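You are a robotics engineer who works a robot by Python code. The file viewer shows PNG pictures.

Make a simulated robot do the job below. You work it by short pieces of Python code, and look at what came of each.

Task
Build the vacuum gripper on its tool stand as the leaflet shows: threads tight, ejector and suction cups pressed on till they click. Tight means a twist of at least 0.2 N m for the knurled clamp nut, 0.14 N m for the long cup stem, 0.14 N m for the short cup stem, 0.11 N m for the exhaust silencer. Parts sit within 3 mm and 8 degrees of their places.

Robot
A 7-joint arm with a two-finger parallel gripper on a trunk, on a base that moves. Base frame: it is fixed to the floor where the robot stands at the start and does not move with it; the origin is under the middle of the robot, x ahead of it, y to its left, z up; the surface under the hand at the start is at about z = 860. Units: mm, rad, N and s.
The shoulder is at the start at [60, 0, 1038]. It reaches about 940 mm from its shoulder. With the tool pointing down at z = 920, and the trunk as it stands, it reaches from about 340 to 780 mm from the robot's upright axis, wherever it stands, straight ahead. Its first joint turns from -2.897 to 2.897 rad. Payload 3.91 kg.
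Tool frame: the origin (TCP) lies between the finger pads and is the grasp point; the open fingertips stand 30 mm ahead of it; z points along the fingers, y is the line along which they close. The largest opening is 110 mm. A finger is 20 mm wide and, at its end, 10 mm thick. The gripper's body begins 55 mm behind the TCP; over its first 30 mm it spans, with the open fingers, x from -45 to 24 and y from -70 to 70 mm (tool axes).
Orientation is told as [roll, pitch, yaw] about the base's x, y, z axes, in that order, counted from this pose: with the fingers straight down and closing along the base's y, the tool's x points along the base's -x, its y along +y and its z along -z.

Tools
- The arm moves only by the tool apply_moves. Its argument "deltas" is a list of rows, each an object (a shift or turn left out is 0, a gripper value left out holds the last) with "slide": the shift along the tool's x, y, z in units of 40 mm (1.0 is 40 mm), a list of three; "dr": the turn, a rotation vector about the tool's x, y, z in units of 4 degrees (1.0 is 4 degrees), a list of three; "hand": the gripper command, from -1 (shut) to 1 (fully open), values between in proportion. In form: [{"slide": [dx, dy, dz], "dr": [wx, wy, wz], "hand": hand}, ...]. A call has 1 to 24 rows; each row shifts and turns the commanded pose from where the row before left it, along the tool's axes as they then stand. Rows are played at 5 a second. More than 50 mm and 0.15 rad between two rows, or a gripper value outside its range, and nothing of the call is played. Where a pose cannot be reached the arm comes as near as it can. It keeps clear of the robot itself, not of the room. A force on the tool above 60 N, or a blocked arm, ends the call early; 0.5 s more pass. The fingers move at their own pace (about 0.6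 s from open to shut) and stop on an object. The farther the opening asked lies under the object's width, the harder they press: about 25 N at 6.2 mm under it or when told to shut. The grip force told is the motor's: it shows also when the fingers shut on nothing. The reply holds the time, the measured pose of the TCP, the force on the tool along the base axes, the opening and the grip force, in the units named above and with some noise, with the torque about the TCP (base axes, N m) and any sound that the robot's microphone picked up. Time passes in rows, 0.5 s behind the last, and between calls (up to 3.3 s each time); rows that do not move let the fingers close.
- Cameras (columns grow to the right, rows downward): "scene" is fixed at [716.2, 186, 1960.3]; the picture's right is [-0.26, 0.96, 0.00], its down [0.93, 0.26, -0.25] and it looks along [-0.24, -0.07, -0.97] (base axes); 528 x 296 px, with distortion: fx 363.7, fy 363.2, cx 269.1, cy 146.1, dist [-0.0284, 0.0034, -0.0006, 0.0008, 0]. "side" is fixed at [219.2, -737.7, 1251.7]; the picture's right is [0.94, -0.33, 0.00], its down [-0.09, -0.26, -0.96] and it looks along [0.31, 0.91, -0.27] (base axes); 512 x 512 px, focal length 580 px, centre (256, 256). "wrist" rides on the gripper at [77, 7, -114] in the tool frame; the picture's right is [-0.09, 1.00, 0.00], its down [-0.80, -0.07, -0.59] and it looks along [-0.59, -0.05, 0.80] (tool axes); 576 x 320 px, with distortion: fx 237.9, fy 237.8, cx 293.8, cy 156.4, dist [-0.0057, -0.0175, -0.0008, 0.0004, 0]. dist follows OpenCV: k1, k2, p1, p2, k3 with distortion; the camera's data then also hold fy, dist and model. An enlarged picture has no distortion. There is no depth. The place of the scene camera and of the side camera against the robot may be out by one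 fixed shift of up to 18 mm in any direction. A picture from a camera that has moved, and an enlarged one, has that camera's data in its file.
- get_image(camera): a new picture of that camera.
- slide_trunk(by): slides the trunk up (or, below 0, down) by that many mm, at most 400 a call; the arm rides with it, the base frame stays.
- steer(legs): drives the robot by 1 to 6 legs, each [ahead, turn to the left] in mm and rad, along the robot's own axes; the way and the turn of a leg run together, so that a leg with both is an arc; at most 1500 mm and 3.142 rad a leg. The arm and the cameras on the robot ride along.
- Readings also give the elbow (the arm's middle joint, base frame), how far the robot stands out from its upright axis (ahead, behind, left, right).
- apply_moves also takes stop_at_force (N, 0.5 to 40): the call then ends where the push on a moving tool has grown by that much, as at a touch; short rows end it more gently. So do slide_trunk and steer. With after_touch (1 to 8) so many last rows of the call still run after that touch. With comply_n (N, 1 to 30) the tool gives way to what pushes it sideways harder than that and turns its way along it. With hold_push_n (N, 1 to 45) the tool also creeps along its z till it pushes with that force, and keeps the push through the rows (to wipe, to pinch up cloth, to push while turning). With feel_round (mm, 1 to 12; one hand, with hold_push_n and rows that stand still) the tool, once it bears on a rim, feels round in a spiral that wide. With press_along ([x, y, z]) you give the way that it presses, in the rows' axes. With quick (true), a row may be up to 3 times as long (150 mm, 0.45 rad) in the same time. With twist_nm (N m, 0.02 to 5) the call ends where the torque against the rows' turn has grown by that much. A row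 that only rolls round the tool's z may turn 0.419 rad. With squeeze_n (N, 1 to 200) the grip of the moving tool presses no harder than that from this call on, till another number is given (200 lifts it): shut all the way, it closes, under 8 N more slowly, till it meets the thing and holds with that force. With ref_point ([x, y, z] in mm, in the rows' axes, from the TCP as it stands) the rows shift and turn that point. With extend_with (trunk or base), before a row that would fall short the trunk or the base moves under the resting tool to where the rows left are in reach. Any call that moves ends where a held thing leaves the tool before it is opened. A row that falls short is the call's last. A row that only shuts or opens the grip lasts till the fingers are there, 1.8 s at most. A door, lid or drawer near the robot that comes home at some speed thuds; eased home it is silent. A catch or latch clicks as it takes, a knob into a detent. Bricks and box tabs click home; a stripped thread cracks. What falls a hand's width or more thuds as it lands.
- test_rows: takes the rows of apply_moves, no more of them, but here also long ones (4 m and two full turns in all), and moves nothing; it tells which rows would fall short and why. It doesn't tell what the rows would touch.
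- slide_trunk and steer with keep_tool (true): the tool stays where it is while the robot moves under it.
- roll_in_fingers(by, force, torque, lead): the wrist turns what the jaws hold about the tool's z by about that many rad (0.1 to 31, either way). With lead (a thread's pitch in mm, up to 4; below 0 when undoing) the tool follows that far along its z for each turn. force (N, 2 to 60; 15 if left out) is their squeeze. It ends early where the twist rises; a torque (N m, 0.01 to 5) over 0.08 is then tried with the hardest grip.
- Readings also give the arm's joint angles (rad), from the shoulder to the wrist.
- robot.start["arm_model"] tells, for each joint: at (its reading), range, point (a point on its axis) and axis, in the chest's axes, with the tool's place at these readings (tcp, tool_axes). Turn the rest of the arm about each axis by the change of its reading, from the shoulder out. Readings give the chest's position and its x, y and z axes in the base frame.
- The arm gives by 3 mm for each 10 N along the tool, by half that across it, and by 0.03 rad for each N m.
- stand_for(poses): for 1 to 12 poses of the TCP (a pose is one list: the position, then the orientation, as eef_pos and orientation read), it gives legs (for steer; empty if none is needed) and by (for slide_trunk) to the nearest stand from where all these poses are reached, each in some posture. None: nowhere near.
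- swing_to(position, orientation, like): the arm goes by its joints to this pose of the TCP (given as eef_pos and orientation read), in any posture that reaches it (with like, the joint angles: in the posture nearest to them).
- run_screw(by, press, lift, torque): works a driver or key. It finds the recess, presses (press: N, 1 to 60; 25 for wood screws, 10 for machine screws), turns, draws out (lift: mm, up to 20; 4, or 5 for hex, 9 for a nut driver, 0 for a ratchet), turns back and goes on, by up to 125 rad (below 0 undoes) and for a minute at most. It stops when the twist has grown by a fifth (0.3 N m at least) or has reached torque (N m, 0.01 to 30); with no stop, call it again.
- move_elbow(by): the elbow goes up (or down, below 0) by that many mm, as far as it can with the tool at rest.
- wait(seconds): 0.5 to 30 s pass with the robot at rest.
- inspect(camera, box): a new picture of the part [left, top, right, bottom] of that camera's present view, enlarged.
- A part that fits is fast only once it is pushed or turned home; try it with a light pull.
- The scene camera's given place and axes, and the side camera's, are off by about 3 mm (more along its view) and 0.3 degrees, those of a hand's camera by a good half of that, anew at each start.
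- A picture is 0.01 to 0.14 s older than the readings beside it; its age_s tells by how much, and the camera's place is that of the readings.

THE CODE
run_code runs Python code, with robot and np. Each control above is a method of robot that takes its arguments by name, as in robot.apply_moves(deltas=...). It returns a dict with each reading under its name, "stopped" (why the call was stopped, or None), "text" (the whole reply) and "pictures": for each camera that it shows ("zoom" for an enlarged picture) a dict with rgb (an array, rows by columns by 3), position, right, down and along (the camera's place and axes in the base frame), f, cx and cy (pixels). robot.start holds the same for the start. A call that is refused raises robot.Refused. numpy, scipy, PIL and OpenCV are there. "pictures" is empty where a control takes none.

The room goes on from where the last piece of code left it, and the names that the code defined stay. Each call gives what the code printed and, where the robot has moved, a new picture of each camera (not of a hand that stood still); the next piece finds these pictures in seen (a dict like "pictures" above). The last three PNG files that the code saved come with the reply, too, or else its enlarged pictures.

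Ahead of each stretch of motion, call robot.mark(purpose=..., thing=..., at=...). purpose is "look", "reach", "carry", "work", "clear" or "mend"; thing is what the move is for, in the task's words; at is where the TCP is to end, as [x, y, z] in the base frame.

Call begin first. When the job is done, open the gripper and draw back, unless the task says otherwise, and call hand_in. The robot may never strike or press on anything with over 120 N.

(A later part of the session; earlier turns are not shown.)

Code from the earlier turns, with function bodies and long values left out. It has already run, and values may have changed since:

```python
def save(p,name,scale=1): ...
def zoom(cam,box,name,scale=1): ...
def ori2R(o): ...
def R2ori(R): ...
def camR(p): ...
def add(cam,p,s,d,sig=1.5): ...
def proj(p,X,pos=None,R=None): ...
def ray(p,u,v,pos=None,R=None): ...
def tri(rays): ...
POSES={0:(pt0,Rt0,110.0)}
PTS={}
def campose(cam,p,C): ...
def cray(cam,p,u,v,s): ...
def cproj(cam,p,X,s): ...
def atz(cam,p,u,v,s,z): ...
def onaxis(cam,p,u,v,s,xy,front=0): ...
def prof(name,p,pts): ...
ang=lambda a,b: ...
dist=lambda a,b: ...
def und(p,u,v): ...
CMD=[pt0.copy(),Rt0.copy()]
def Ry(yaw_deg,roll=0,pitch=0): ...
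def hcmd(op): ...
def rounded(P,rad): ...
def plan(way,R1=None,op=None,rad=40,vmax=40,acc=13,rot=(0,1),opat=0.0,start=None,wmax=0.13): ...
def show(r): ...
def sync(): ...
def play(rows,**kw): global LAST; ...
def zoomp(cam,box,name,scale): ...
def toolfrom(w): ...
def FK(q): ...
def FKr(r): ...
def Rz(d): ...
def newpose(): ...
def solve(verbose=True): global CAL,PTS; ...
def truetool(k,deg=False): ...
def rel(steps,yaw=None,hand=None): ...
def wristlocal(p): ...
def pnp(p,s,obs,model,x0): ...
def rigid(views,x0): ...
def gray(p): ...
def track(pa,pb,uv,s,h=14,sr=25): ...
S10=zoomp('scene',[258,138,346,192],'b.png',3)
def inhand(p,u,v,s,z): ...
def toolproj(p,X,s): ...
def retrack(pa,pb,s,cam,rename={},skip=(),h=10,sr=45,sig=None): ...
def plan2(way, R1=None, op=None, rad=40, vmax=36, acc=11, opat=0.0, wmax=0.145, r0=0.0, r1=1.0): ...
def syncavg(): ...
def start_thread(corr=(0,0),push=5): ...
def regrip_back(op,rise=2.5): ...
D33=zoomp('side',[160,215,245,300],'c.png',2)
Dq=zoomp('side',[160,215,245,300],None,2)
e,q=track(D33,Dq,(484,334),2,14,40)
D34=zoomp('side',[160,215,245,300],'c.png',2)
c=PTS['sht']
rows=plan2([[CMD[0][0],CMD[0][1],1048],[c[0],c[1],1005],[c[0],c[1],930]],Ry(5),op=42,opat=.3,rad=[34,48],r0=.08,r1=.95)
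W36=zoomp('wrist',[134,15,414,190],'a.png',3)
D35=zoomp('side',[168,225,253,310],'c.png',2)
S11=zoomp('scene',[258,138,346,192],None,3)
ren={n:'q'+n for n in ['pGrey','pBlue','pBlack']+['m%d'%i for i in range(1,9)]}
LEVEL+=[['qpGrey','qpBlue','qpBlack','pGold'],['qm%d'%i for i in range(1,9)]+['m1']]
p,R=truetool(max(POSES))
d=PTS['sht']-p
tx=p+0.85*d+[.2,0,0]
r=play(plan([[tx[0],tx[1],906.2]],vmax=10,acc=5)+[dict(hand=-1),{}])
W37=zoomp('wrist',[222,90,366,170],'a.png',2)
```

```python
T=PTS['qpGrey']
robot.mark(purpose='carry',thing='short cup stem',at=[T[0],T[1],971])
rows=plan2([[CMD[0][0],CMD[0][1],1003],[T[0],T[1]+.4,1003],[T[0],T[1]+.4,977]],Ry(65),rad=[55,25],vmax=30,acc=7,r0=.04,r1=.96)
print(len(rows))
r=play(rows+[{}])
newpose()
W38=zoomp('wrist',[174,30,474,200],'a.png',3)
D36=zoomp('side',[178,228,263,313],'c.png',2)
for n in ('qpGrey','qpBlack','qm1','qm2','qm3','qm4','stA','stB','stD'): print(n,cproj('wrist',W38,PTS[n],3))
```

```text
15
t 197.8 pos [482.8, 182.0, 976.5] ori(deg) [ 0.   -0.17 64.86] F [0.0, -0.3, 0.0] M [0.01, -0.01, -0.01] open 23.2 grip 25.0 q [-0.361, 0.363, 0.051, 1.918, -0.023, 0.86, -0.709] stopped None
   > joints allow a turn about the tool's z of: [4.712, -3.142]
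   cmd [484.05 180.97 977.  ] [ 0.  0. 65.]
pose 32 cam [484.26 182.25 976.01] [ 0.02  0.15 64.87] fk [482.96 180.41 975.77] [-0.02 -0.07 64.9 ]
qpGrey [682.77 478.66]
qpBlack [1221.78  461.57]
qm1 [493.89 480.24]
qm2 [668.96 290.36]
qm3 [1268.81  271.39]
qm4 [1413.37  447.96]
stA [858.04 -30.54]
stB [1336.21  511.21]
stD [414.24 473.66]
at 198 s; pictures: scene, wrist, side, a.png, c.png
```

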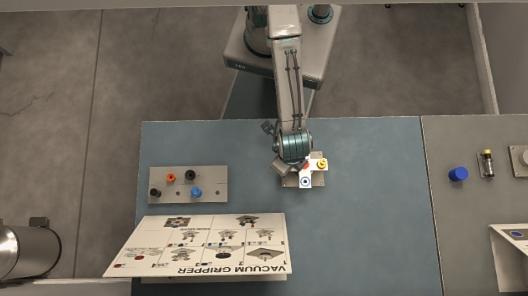

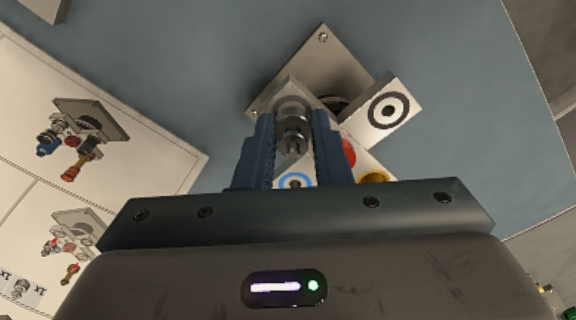

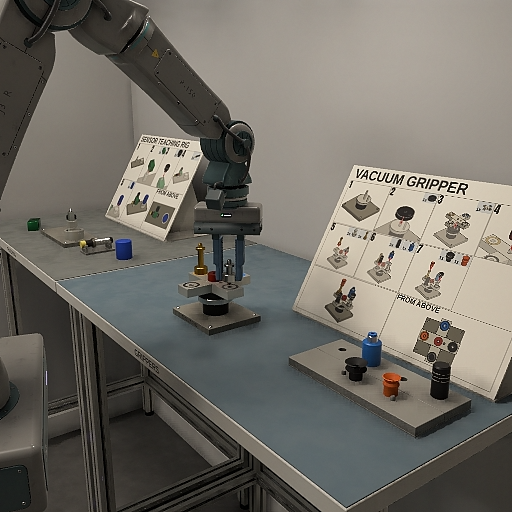

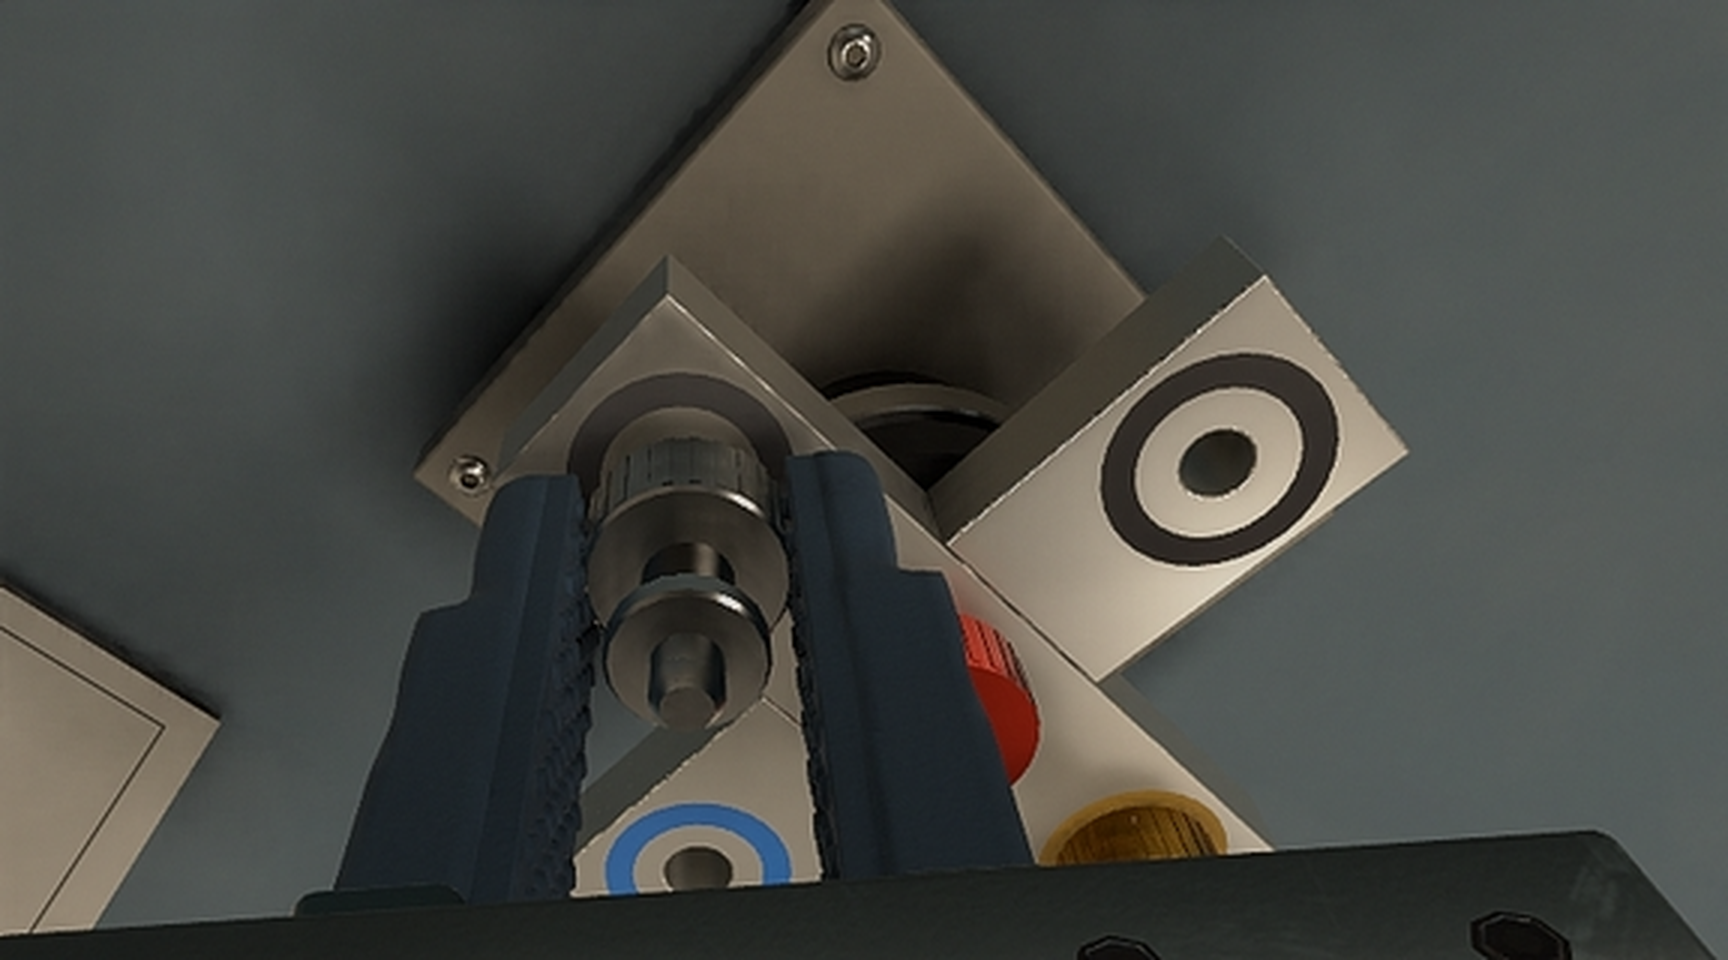

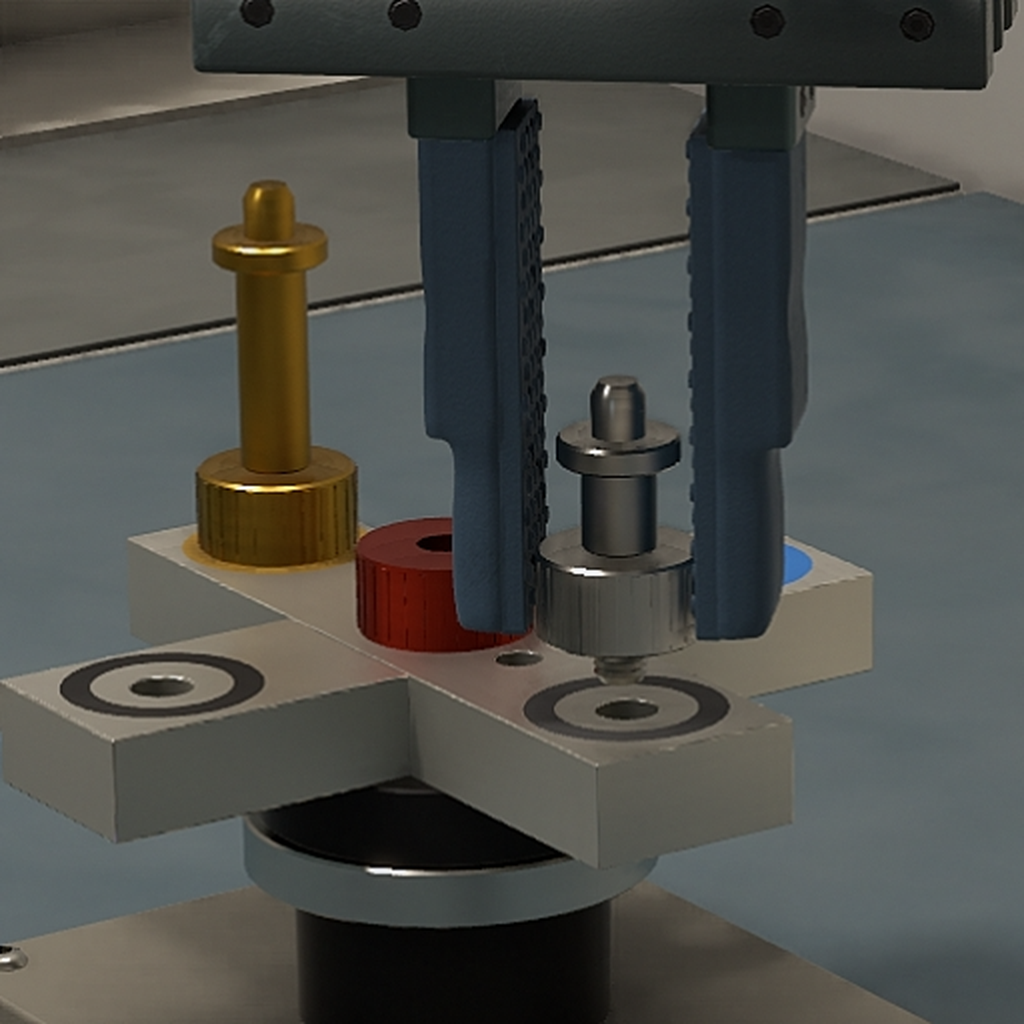

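```python
add('wrist',W38,3,dict(qpBlack=(1218,463),qm2=(668,293),qm3=(1267,276),qm4=(1409,451),stD=(415,475),sht2=(686,708)),1.5)
add('side',D36,2,dict(sht2=(618,381)))
solve(['sht2','qpGrey'])
p,R=truetool(max(POSES)); d=PTS['qpGrey']-PTS['sht2']; print(R.T@(PTS['sht2']-p),d)
print(onaxis('side',D36,620,680,2,PTS['sht2']))
assert np.abs(d[:2]).max()<2
CMD[0]=p.copy(); CMD[1]=Ry(65)
steps=[[d[0]*.55,d[1]*.55,-1],[d[0]*.35,d[1]*.35,-1.5]]+[[0,0,-1]]*9
r=play(rel(steps),stop_at_force=4)
newpose()
D37=zoomp('side',[178,228,263,313],'c.png',2)
W39=zoomp('wrist',[174,30,474,200],None,3)
retrack(W38,W39,3,'wrist',{'sht2':'sht3'},sr=50); retrack(D36,D37,2,'side',{'sht2':'sht3'},h=16,sr=80)
solve(['sht3','qpGrey'])
```

```text
cost 118.9 654 [ 0.15  0.43  1.14 -2.14  4.48  0.44 -0.26  0.89 -0.05]
bad wrist 1 F-+ [-0.18 -2.94]
qpGrey [484.02 180.55 932.75]
sht2 [483.86 181.48 981.79]
tool 32 [483.75 181.7  976.36] [-0.01 -0.03 64.87]
[ 0.15 -0.19 -5.43] [  0.16  -0.94 -49.04]
[ -0.44 936.71]
t 200.2 pos [483.5, 180.9, 970.0] ori(deg) [ 0.   -0.17 64.86] F [-0.1, 0.0, -0.3] M [0.0, 0.0, -0.02] open 23.2 grip 24.9 q [-0.36, 0.372, 0.051, 1.923, -0.024, 0.845, -0.709] stopped stopped in row 9: the force on the tool changed by as much as was asked; the commanded pose now lies on the row's line, as far along as the tool got
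   > joints allow a turn about the tool's z of: [4.712, -3.142]
   > stopped in row 9: the force on the tool changed by as much as was asked; the commanded pose now lies on the row's line, as far along as the tool got
   cmd [483.9  180.86 964.86] [ 0.  0. 65.]
pose 33 cam [483.89 181.05 971.9 ] [ 0.06 -0.06 64.85] fk [483.49 180.12 970.26] [-0.07 -0.11 64.89]
cost 122.6 677 [ 0.15  0.44  1.12 -2.13  4.54  0.48 -0.25  0.89 -0.05]
bad wrist 1 F-+ [-0.16 -2.93]
qpGrey [483.98 180.55 932.79]
sht3 [484.17 180.51 975.6 ]
tool 33 [484.11 180.54 970.47] [-0.01 -0.11 64.85]
at 200 s; pictures: scene, wrist, side, c.png
```

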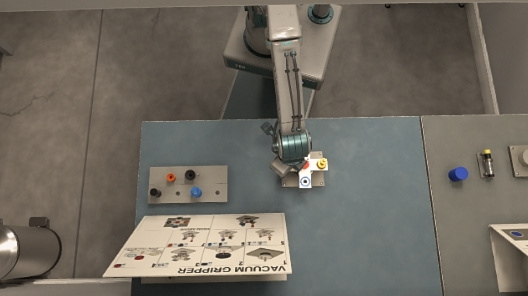

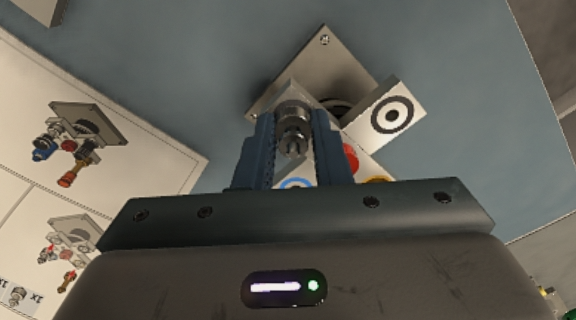

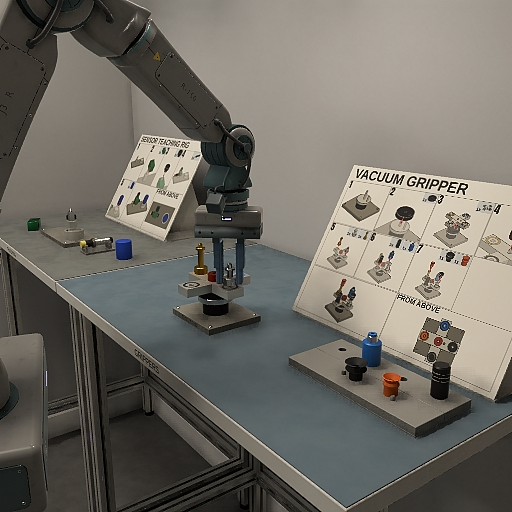

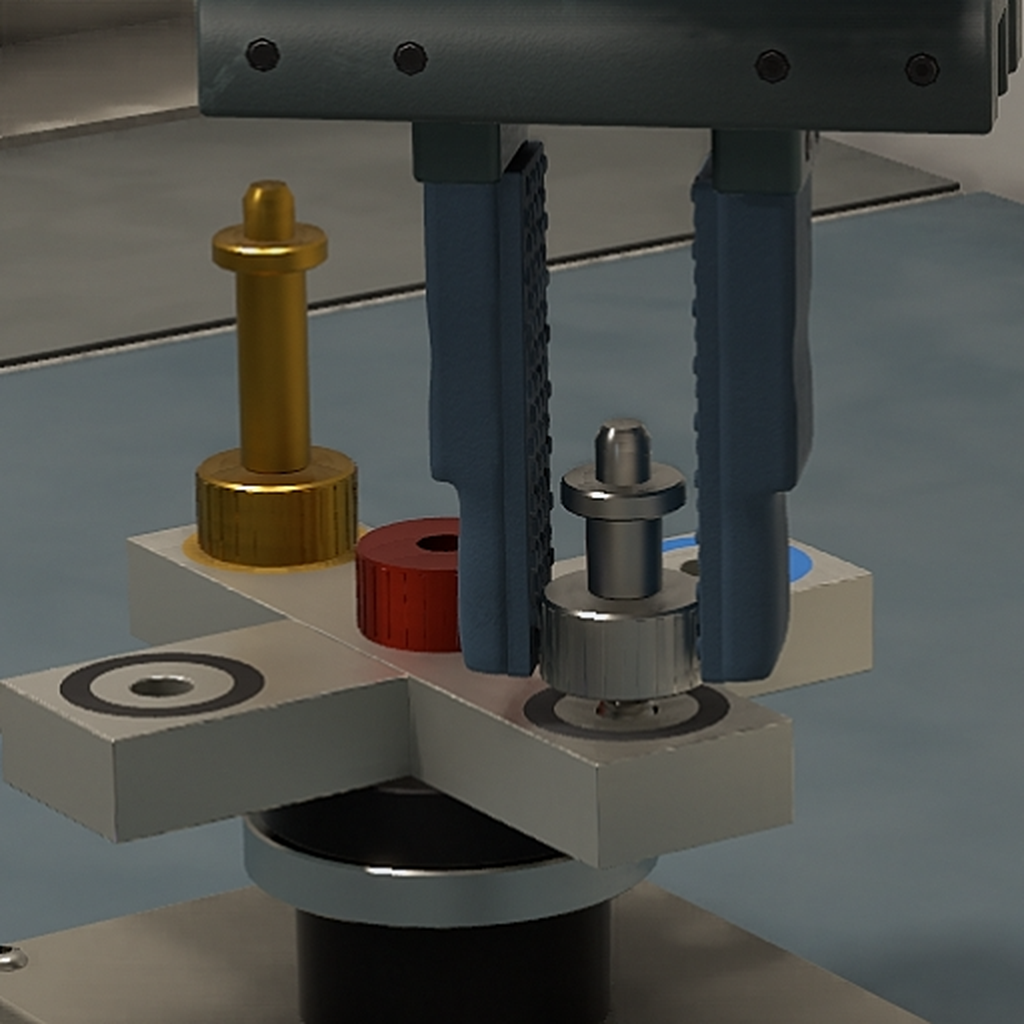

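```python
CMD[0]=truetool(33)[0]; CMD[1]=Ry(65)
robot.mark(purpose='work',thing='short cup stem',at=[484,180.5,965])
r=start_thread((0,0))
D38=zoomp('side',[178,228,263,313],None,2)
e,q=track(D37,D38,(623,450),2,20,40); print(e,q,'drop',e[1]/6.8)
assert .35<e[1]/6.8<1.5 and abs(e[0])<4 and not r['stopped']
r=regrip_back(34)
Dq=zoomp('side',[178,228,263,313],None,2); e,q=track(D38,Dq,(623,454),2,16,40); print(e,q)
assert np.abs(e).max()<5 and q>.8
r=robot.roll_in_fingers(by=28,force=18,torque=0.22,lead=1.25); LAST=r; show(r); sync(); print(r['elbow'])
newpose()
D39=zoomp('side',[178,228,263,313],'c.png',2)
print(cproj('side',D39,np.r_[PTS['qpGrey'][:2],970.8],2))
```

```text
t 203.2 pos [483.8, 180.3, 969.1] ori(deg) [  -0.06    0.   -115.34] F [-1.3, 1.3, 5.1] M [0.01, 0.06, 0.01] open 23.2 grip 25.1 q [-0.874, 0.433, -0.586, 1.922, 0.307, 0.878, 2.143] stopped None
   > joints allow a turn about the tool's z of: [1.571, -6.283]
   cmd [484.11 180.54 969.87] [   0.    0. -115.]
[0.09 4.21] 0.9812438 drop 0.618749374852461
t 206.1 pos [484.6, 179.7, 971.0] ori(deg) [-0.06  0.11 75.23] F [-0.3, -0.1, 0.2] M [0.0, -0.04, 0.0] open 33.9 grip 0.1 q [-0.279, 0.375, 0.15, 1.922, -0.075, 0.848, -0.843] stopped None
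   > joints allow a turn about the tool's z of: [4.887, -2.967]
   cmd [483.8 180.3 971.6] [ 0.06 -0.01 74.66]
[ 0.37 -0.11] 0.925503
t 263.0 pos [483.7, 181.1, 965.1] ori(deg) [ -0.23  -0.34 -28.19] F [0.1, 1.2, -0.6] M [-0.01, 0.02, 0.01] open 37.1 grip 0.0 q [-0.707, 0.403, -0.37, 1.929, 0.182, 0.841, 0.733] stopped the twist at the wrist rose to the torque asked for
   > mean force: [-0.36, 0.29, 0.37]
   > fingers rolled: 21.625
   > strokes: 10
   > stopped: the twist at the wrist rose to the torque asked for
[205.9, 105.7, 1374.2]
pose 34 cam [484.08 180.89 964.98] [ -0.16  -0.32 -28.14] fk [483.56 179.93 964.11] [ -0.2   -0.37 -28.1 ]
[622.41 456.38]
at 263 s; pictures: scene, wrist, side, c.png
```

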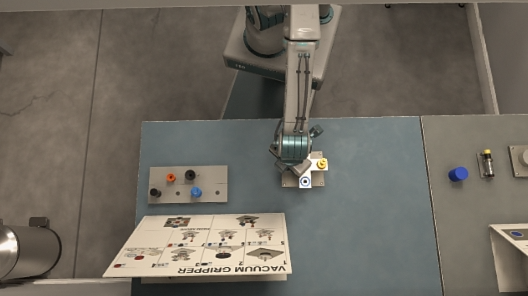

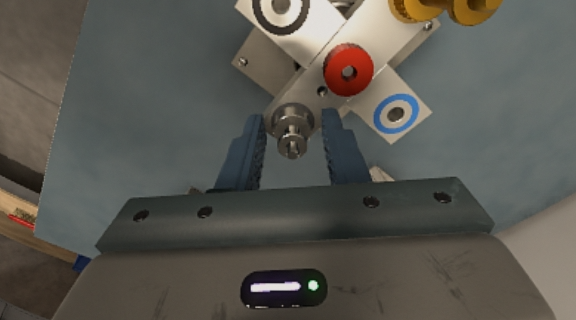

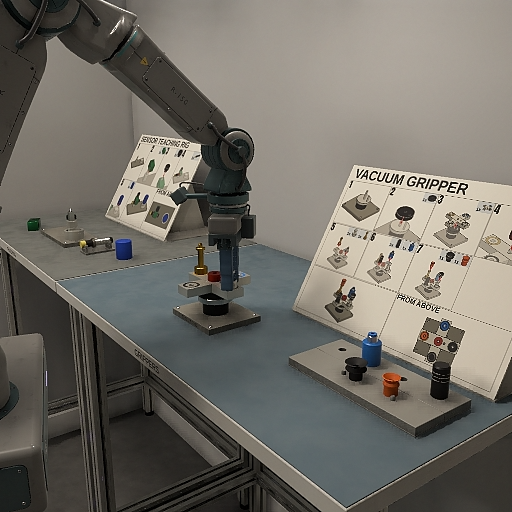

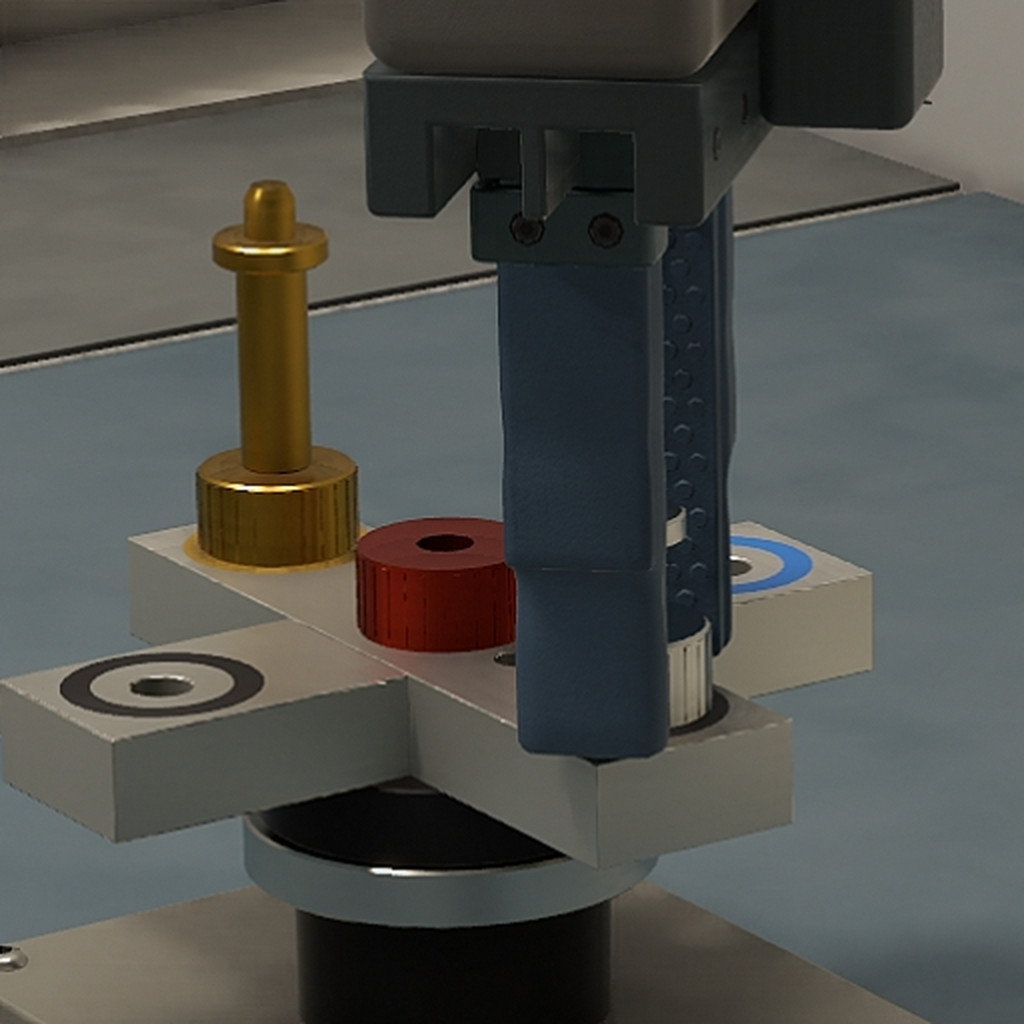

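```python
syncavg()
c=PTS['sil']; print(c)
rows=plan2([[CMD[0][0],CMD[0][1],1028],[c[0],c[1],1010],[c[0],c[1],944]],Ry(0),op=40,opat=.3,rad=[32,48],r0=.06,r1=.95)
print(len(rows),robot.test_rows(deltas=rows)['text'])
robot.mark(purpose='reach',thing='exhaust silencer',at=[c[0],c[1],920])
r=play(rows+[{}])
newpose()
W40=zoomp('wrist',[174,0,494,180],'a.png',3)
D40=zoomp('side',[168,225,253,310],'c.png',2)
D41=zoomp('side',[395,325,480,410],'b.png',2)
for n in ('sil','ej','bcup','ocup','peg2'): print(n,cproj('wrist',W40,PTS[n],3))
print(cproj('side',D40,np.r_[PTS['qpGrey'][:2],970.8],2),cproj('side',D40,PTS['qpBlack'],2))
```

```text
[ 663.69 -173.28  919.18]
18 every row is in reach
t 267.0 pos [663.5, -172.9, 942.7] ori(deg) [0.29 0.23 0.17] F [-0.6, -0.3, -0.3] M [0.0, 0.0, 0.01] open 40.1 grip 0.1 q [0.101, 0.826, -0.319, 1.244, 0.264, 1.115, -0.443] stopped None
   > joints allow a turn about the tool's z of: [3.84, -3.142]
   cmd [ 663.69 -173.28  944.  ] [0. 0. 0.]
pose 35 cam [ 664.58 -172.23  943.28] [0.29 0.23 0.18] fk [ 661.96 -172.49  942.61] [0.26 0.12 0.15]
sil [632.17 688.83]
ej [1692.64  318.96]
bcup [1361.72 -171.63]
ocup [819.81 138.43]
peg2 [683.77  76.69]
[743.01 492.38] [282.71 721.19]
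at 267 s; pictures: scene, wrist, side, a.png, c.png, b.png
```

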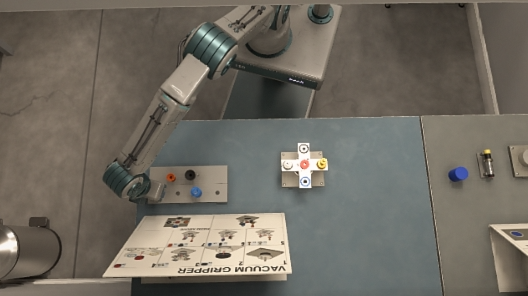

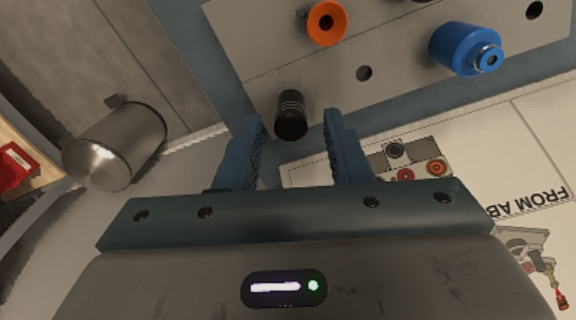

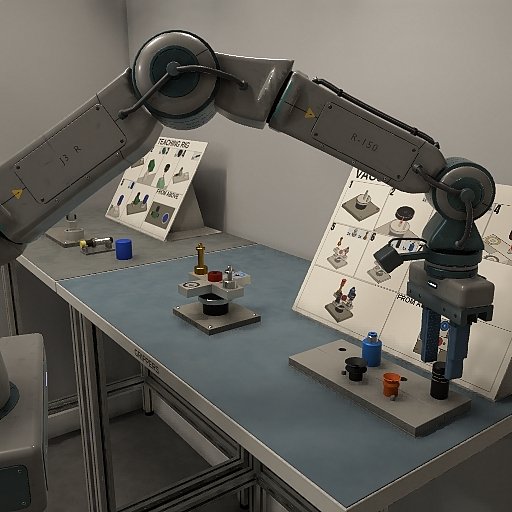

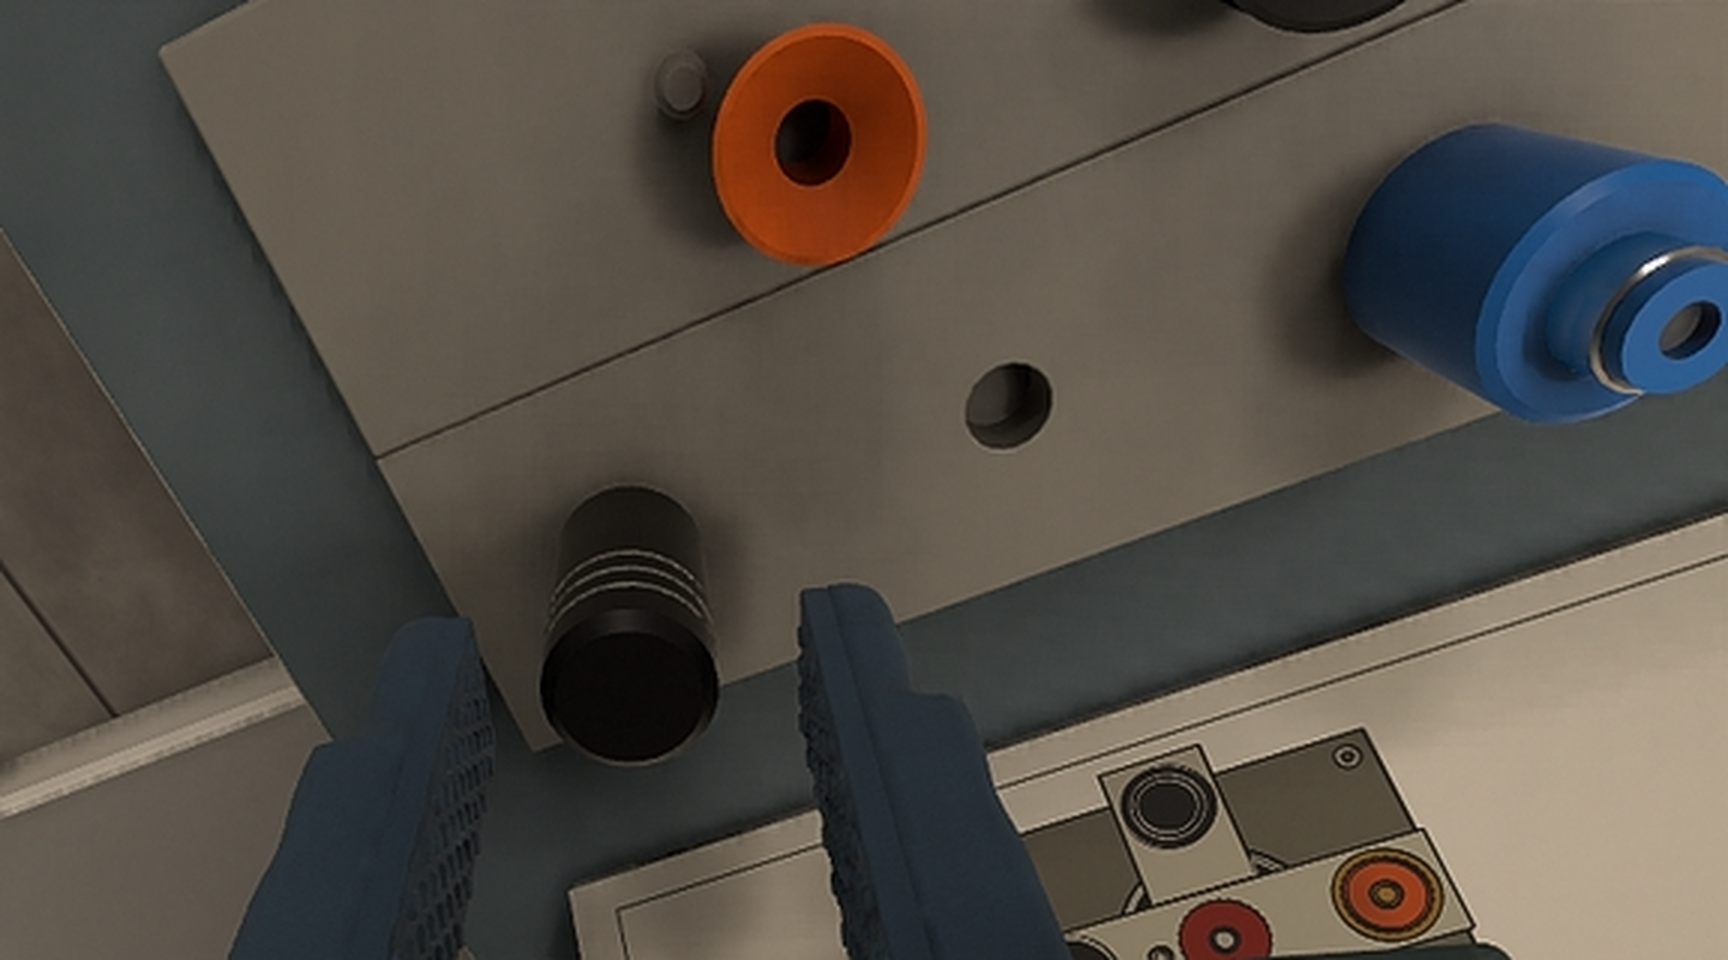

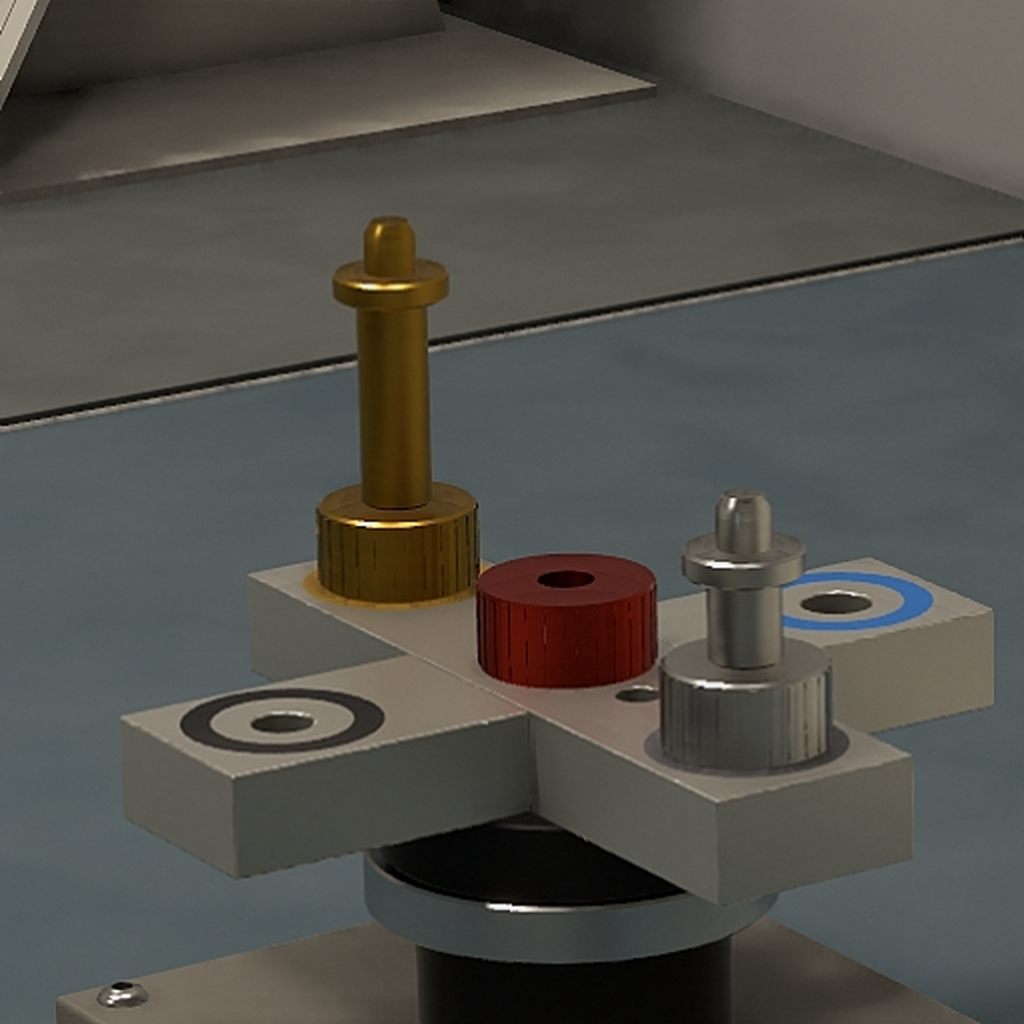

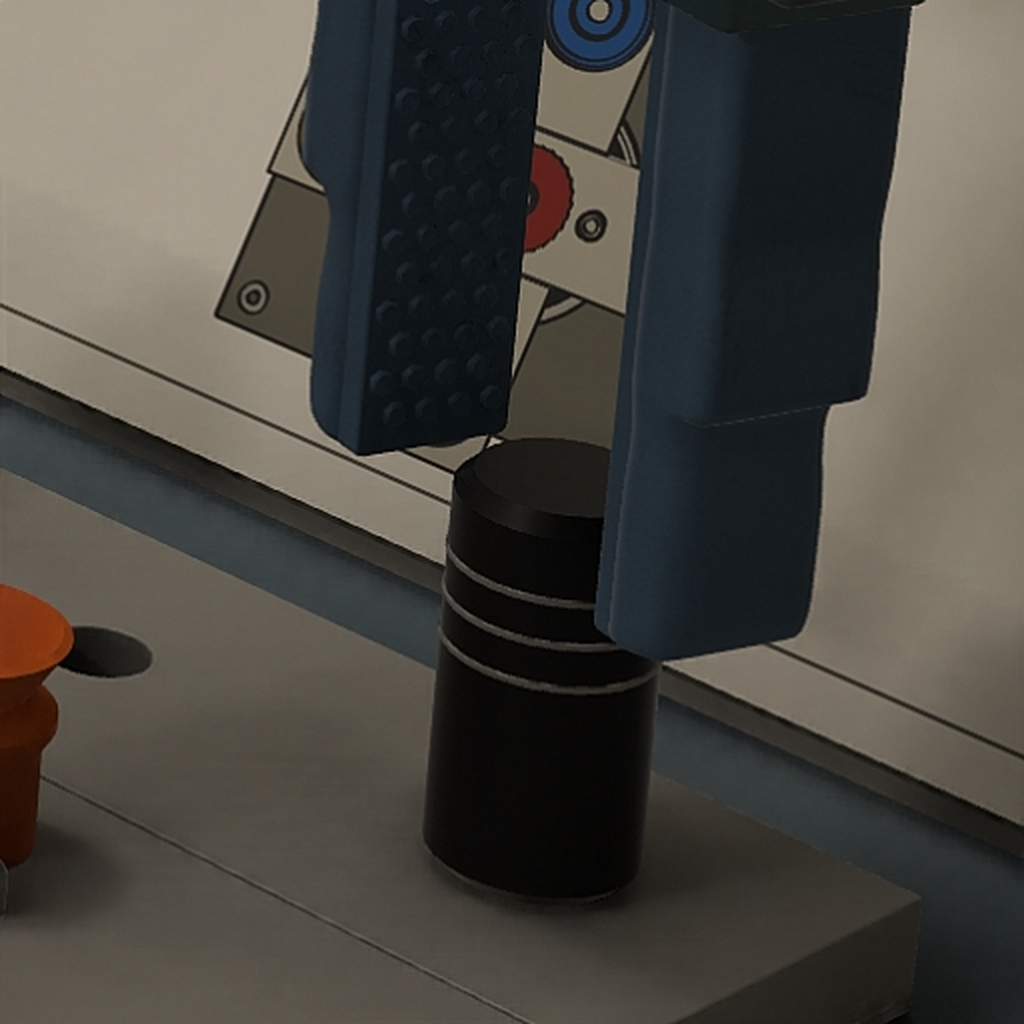

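```python
add('wrist',W40,3,dict(sil=(630,696),ej=(1690,330),peg2=(680,86),rk1=(159,50)),2)
add('wrist',W40,3,dict(ocup=(819,147)),3)
add('side',D41,2,{'F++':(357,456),'F-+':(506,431)},2.5)
solve(['sil','ej','ocup','peg2','bcup','peg1'])
p,R=truetool(max(POSES)); d=PTS['sil']-p; print(d)
assert np.abs(d[:2]).max()<4
CMD[0]=p.copy(); CMD[1]=ori2R(np.radians([.18,.12,.1]))
tx=p+0.85*d
r=play(plan([[tx[0],tx[1],920]],Ry(0),vmax=10,acc=5)+[dict(hand=-1),{}])
newpose()
W41=zoomp('wrist',[222,85,366,165],'a.png',2)
print(toolproj(W41,[0,0,1],2))
```

```text
cost 126.8 703 [ 0.17  0.46  1.08 -2.11  4.54  0.73 -0.25  0.91 -0.05]
bad wrist 1 F-+ [-0.15 -3.  ]
sil [ 663.58 -173.47  919.2 ]
ej [628.33 -59.11 921.69]
peg1 [574.86 -75.63 879.58]
bcup [584.26 -93.16 898.63]
ocup [ 606.76 -147.04  898.63]
peg2 [ 601.07 -161.52  879.59]
tool 35 [ 663.6  -172.08  942.75] [0.28 0.19 0.16]
[ -0.02  -1.39 -23.55]
t 268.9 pos [664.6, -174.1, 921.3] ori(deg) [-0.17 -0.06  0.06] F [-0.1, -0.2, 0.9] M [0.02, 0.02, 0.01] open 21.8 grip 24.7 q [0.103, 0.852, -0.314, 1.262, 0.265, 1.065, -0.445] stopped None
   > mean force: [0.61, 0.08, 0.76]
   > joints allow a turn about the tool's z of: [3.84, -3.142]
   cmd [ 663.58 -173.26  920.  ] [-0.  0. -0.]
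pose 36 cam [ 663.89 -172.93  920.72] [-0.2   0.02  0.08] fk [ 662.59 -174.53  920.48] [-0.24 -0.08  0.08]
[572.05 510.98]
at 269 s; pictures: scene, wrist, side, a.png
```

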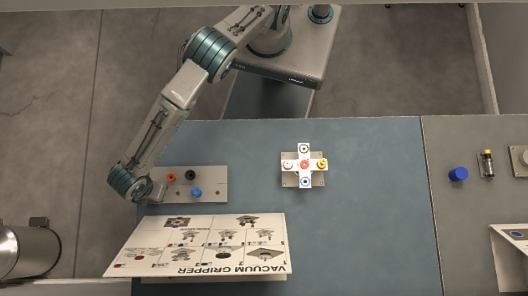

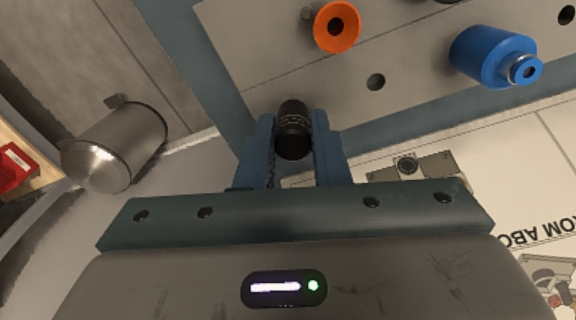

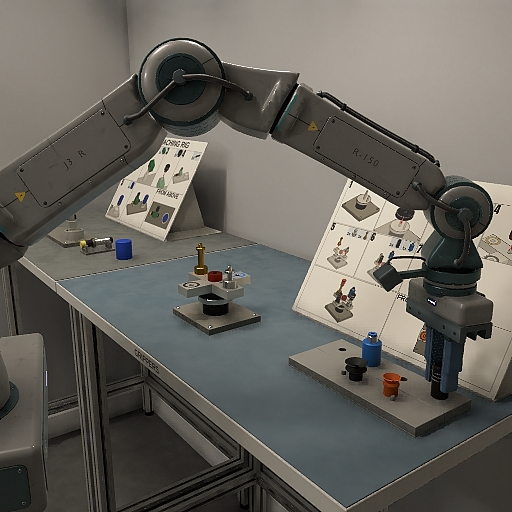

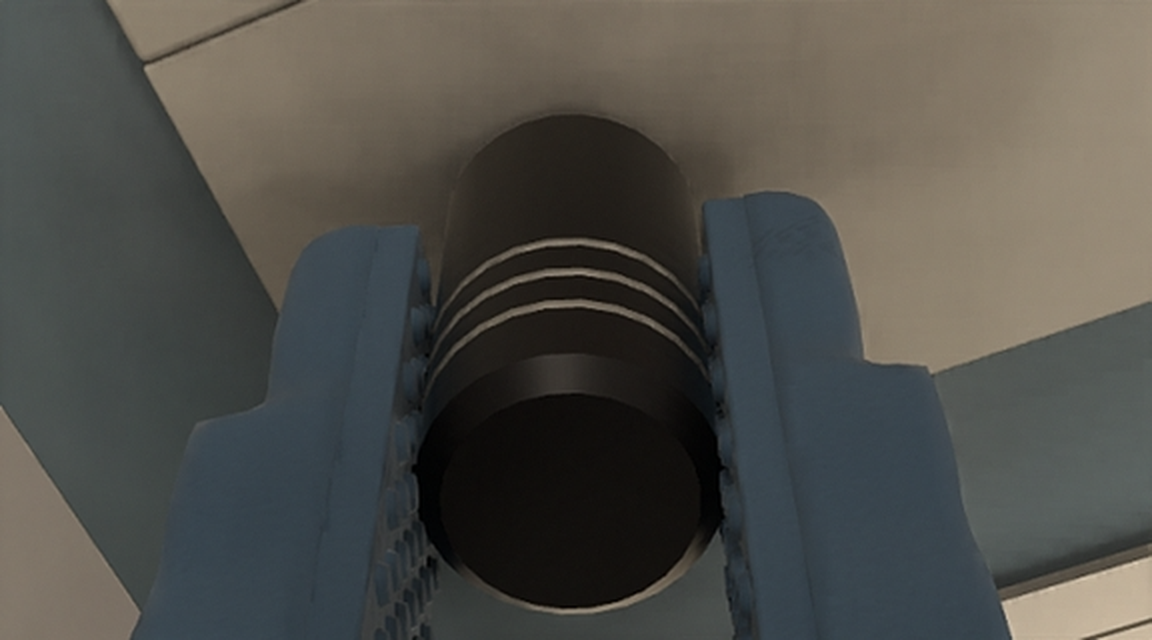

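```python
CMD[0]=np.array([663.2,-173.5,920.6]); CMD[1]=ori2R(np.radians([-.12,-.02,.07]))
T=PTS['qpBlack']
robot.mark(purpose='carry',thing='exhaust silencer',at=[T[0],T[1],985])
rows=plan2([[CMD[0][0],CMD[0][1],1022],[T[0],T[1],1040],[T[0],T[1],992]],Ry(65),rad=[65,40],vmax=34,acc=7,r0=.04,r1=.9)
print(len(rows),robot.test_rows(deltas=rows)['text'])
r=play(rows+[{}]*(len(rows)<24))
newpose()
W42=zoomp('wrist',[94,15,414,195],'a.png',3)
D42=zoomp('side',[152,228,237,313],'c.png',2)
for n in ('qpBlack','qm1','qm2','qm3','qm4','stA','stB','stD','stud'): print(n,cproj('wrist',W42,PTS[n],3))
```

```text
22 every row is in reach
t 273.6 pos [423.7, 212.6, 991.5] ori(deg) [-0.23  0.11 64.63] F [0.3, 0.1, -0.1] M [-0.04, 0.02, 0.01] open 21.8 grip 25.2 q [-0.483, 0.255, 0.054, 2.028, -0.023, 0.859, -0.579] stopped None
   > joints allow a turn about the tool's z of: [4.712, -3.491]
   cmd [422.86 213.22 992.  ] [ 0.  0. 65.]
pose 37 cam [423.23 214.26 991.4 ] [-0.19  0.17 64.77] fk [424.63 211.79 992.92] [-0.19  0.13 64.71]
qpBlack [1081.64  491.88]
qm1 [459.45 509.11]
qm2 [571.14 343.46]
qm3 [1081.68  327.61]
qm4 [1245.01  480.76]
stA [818.17  67.88]
stB [1325.86  544.22]
stD [506.9  510.74]
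stud [872.6 718.5]
at 274 s; pictures: scene, wrist, side, a.png, c.png
```

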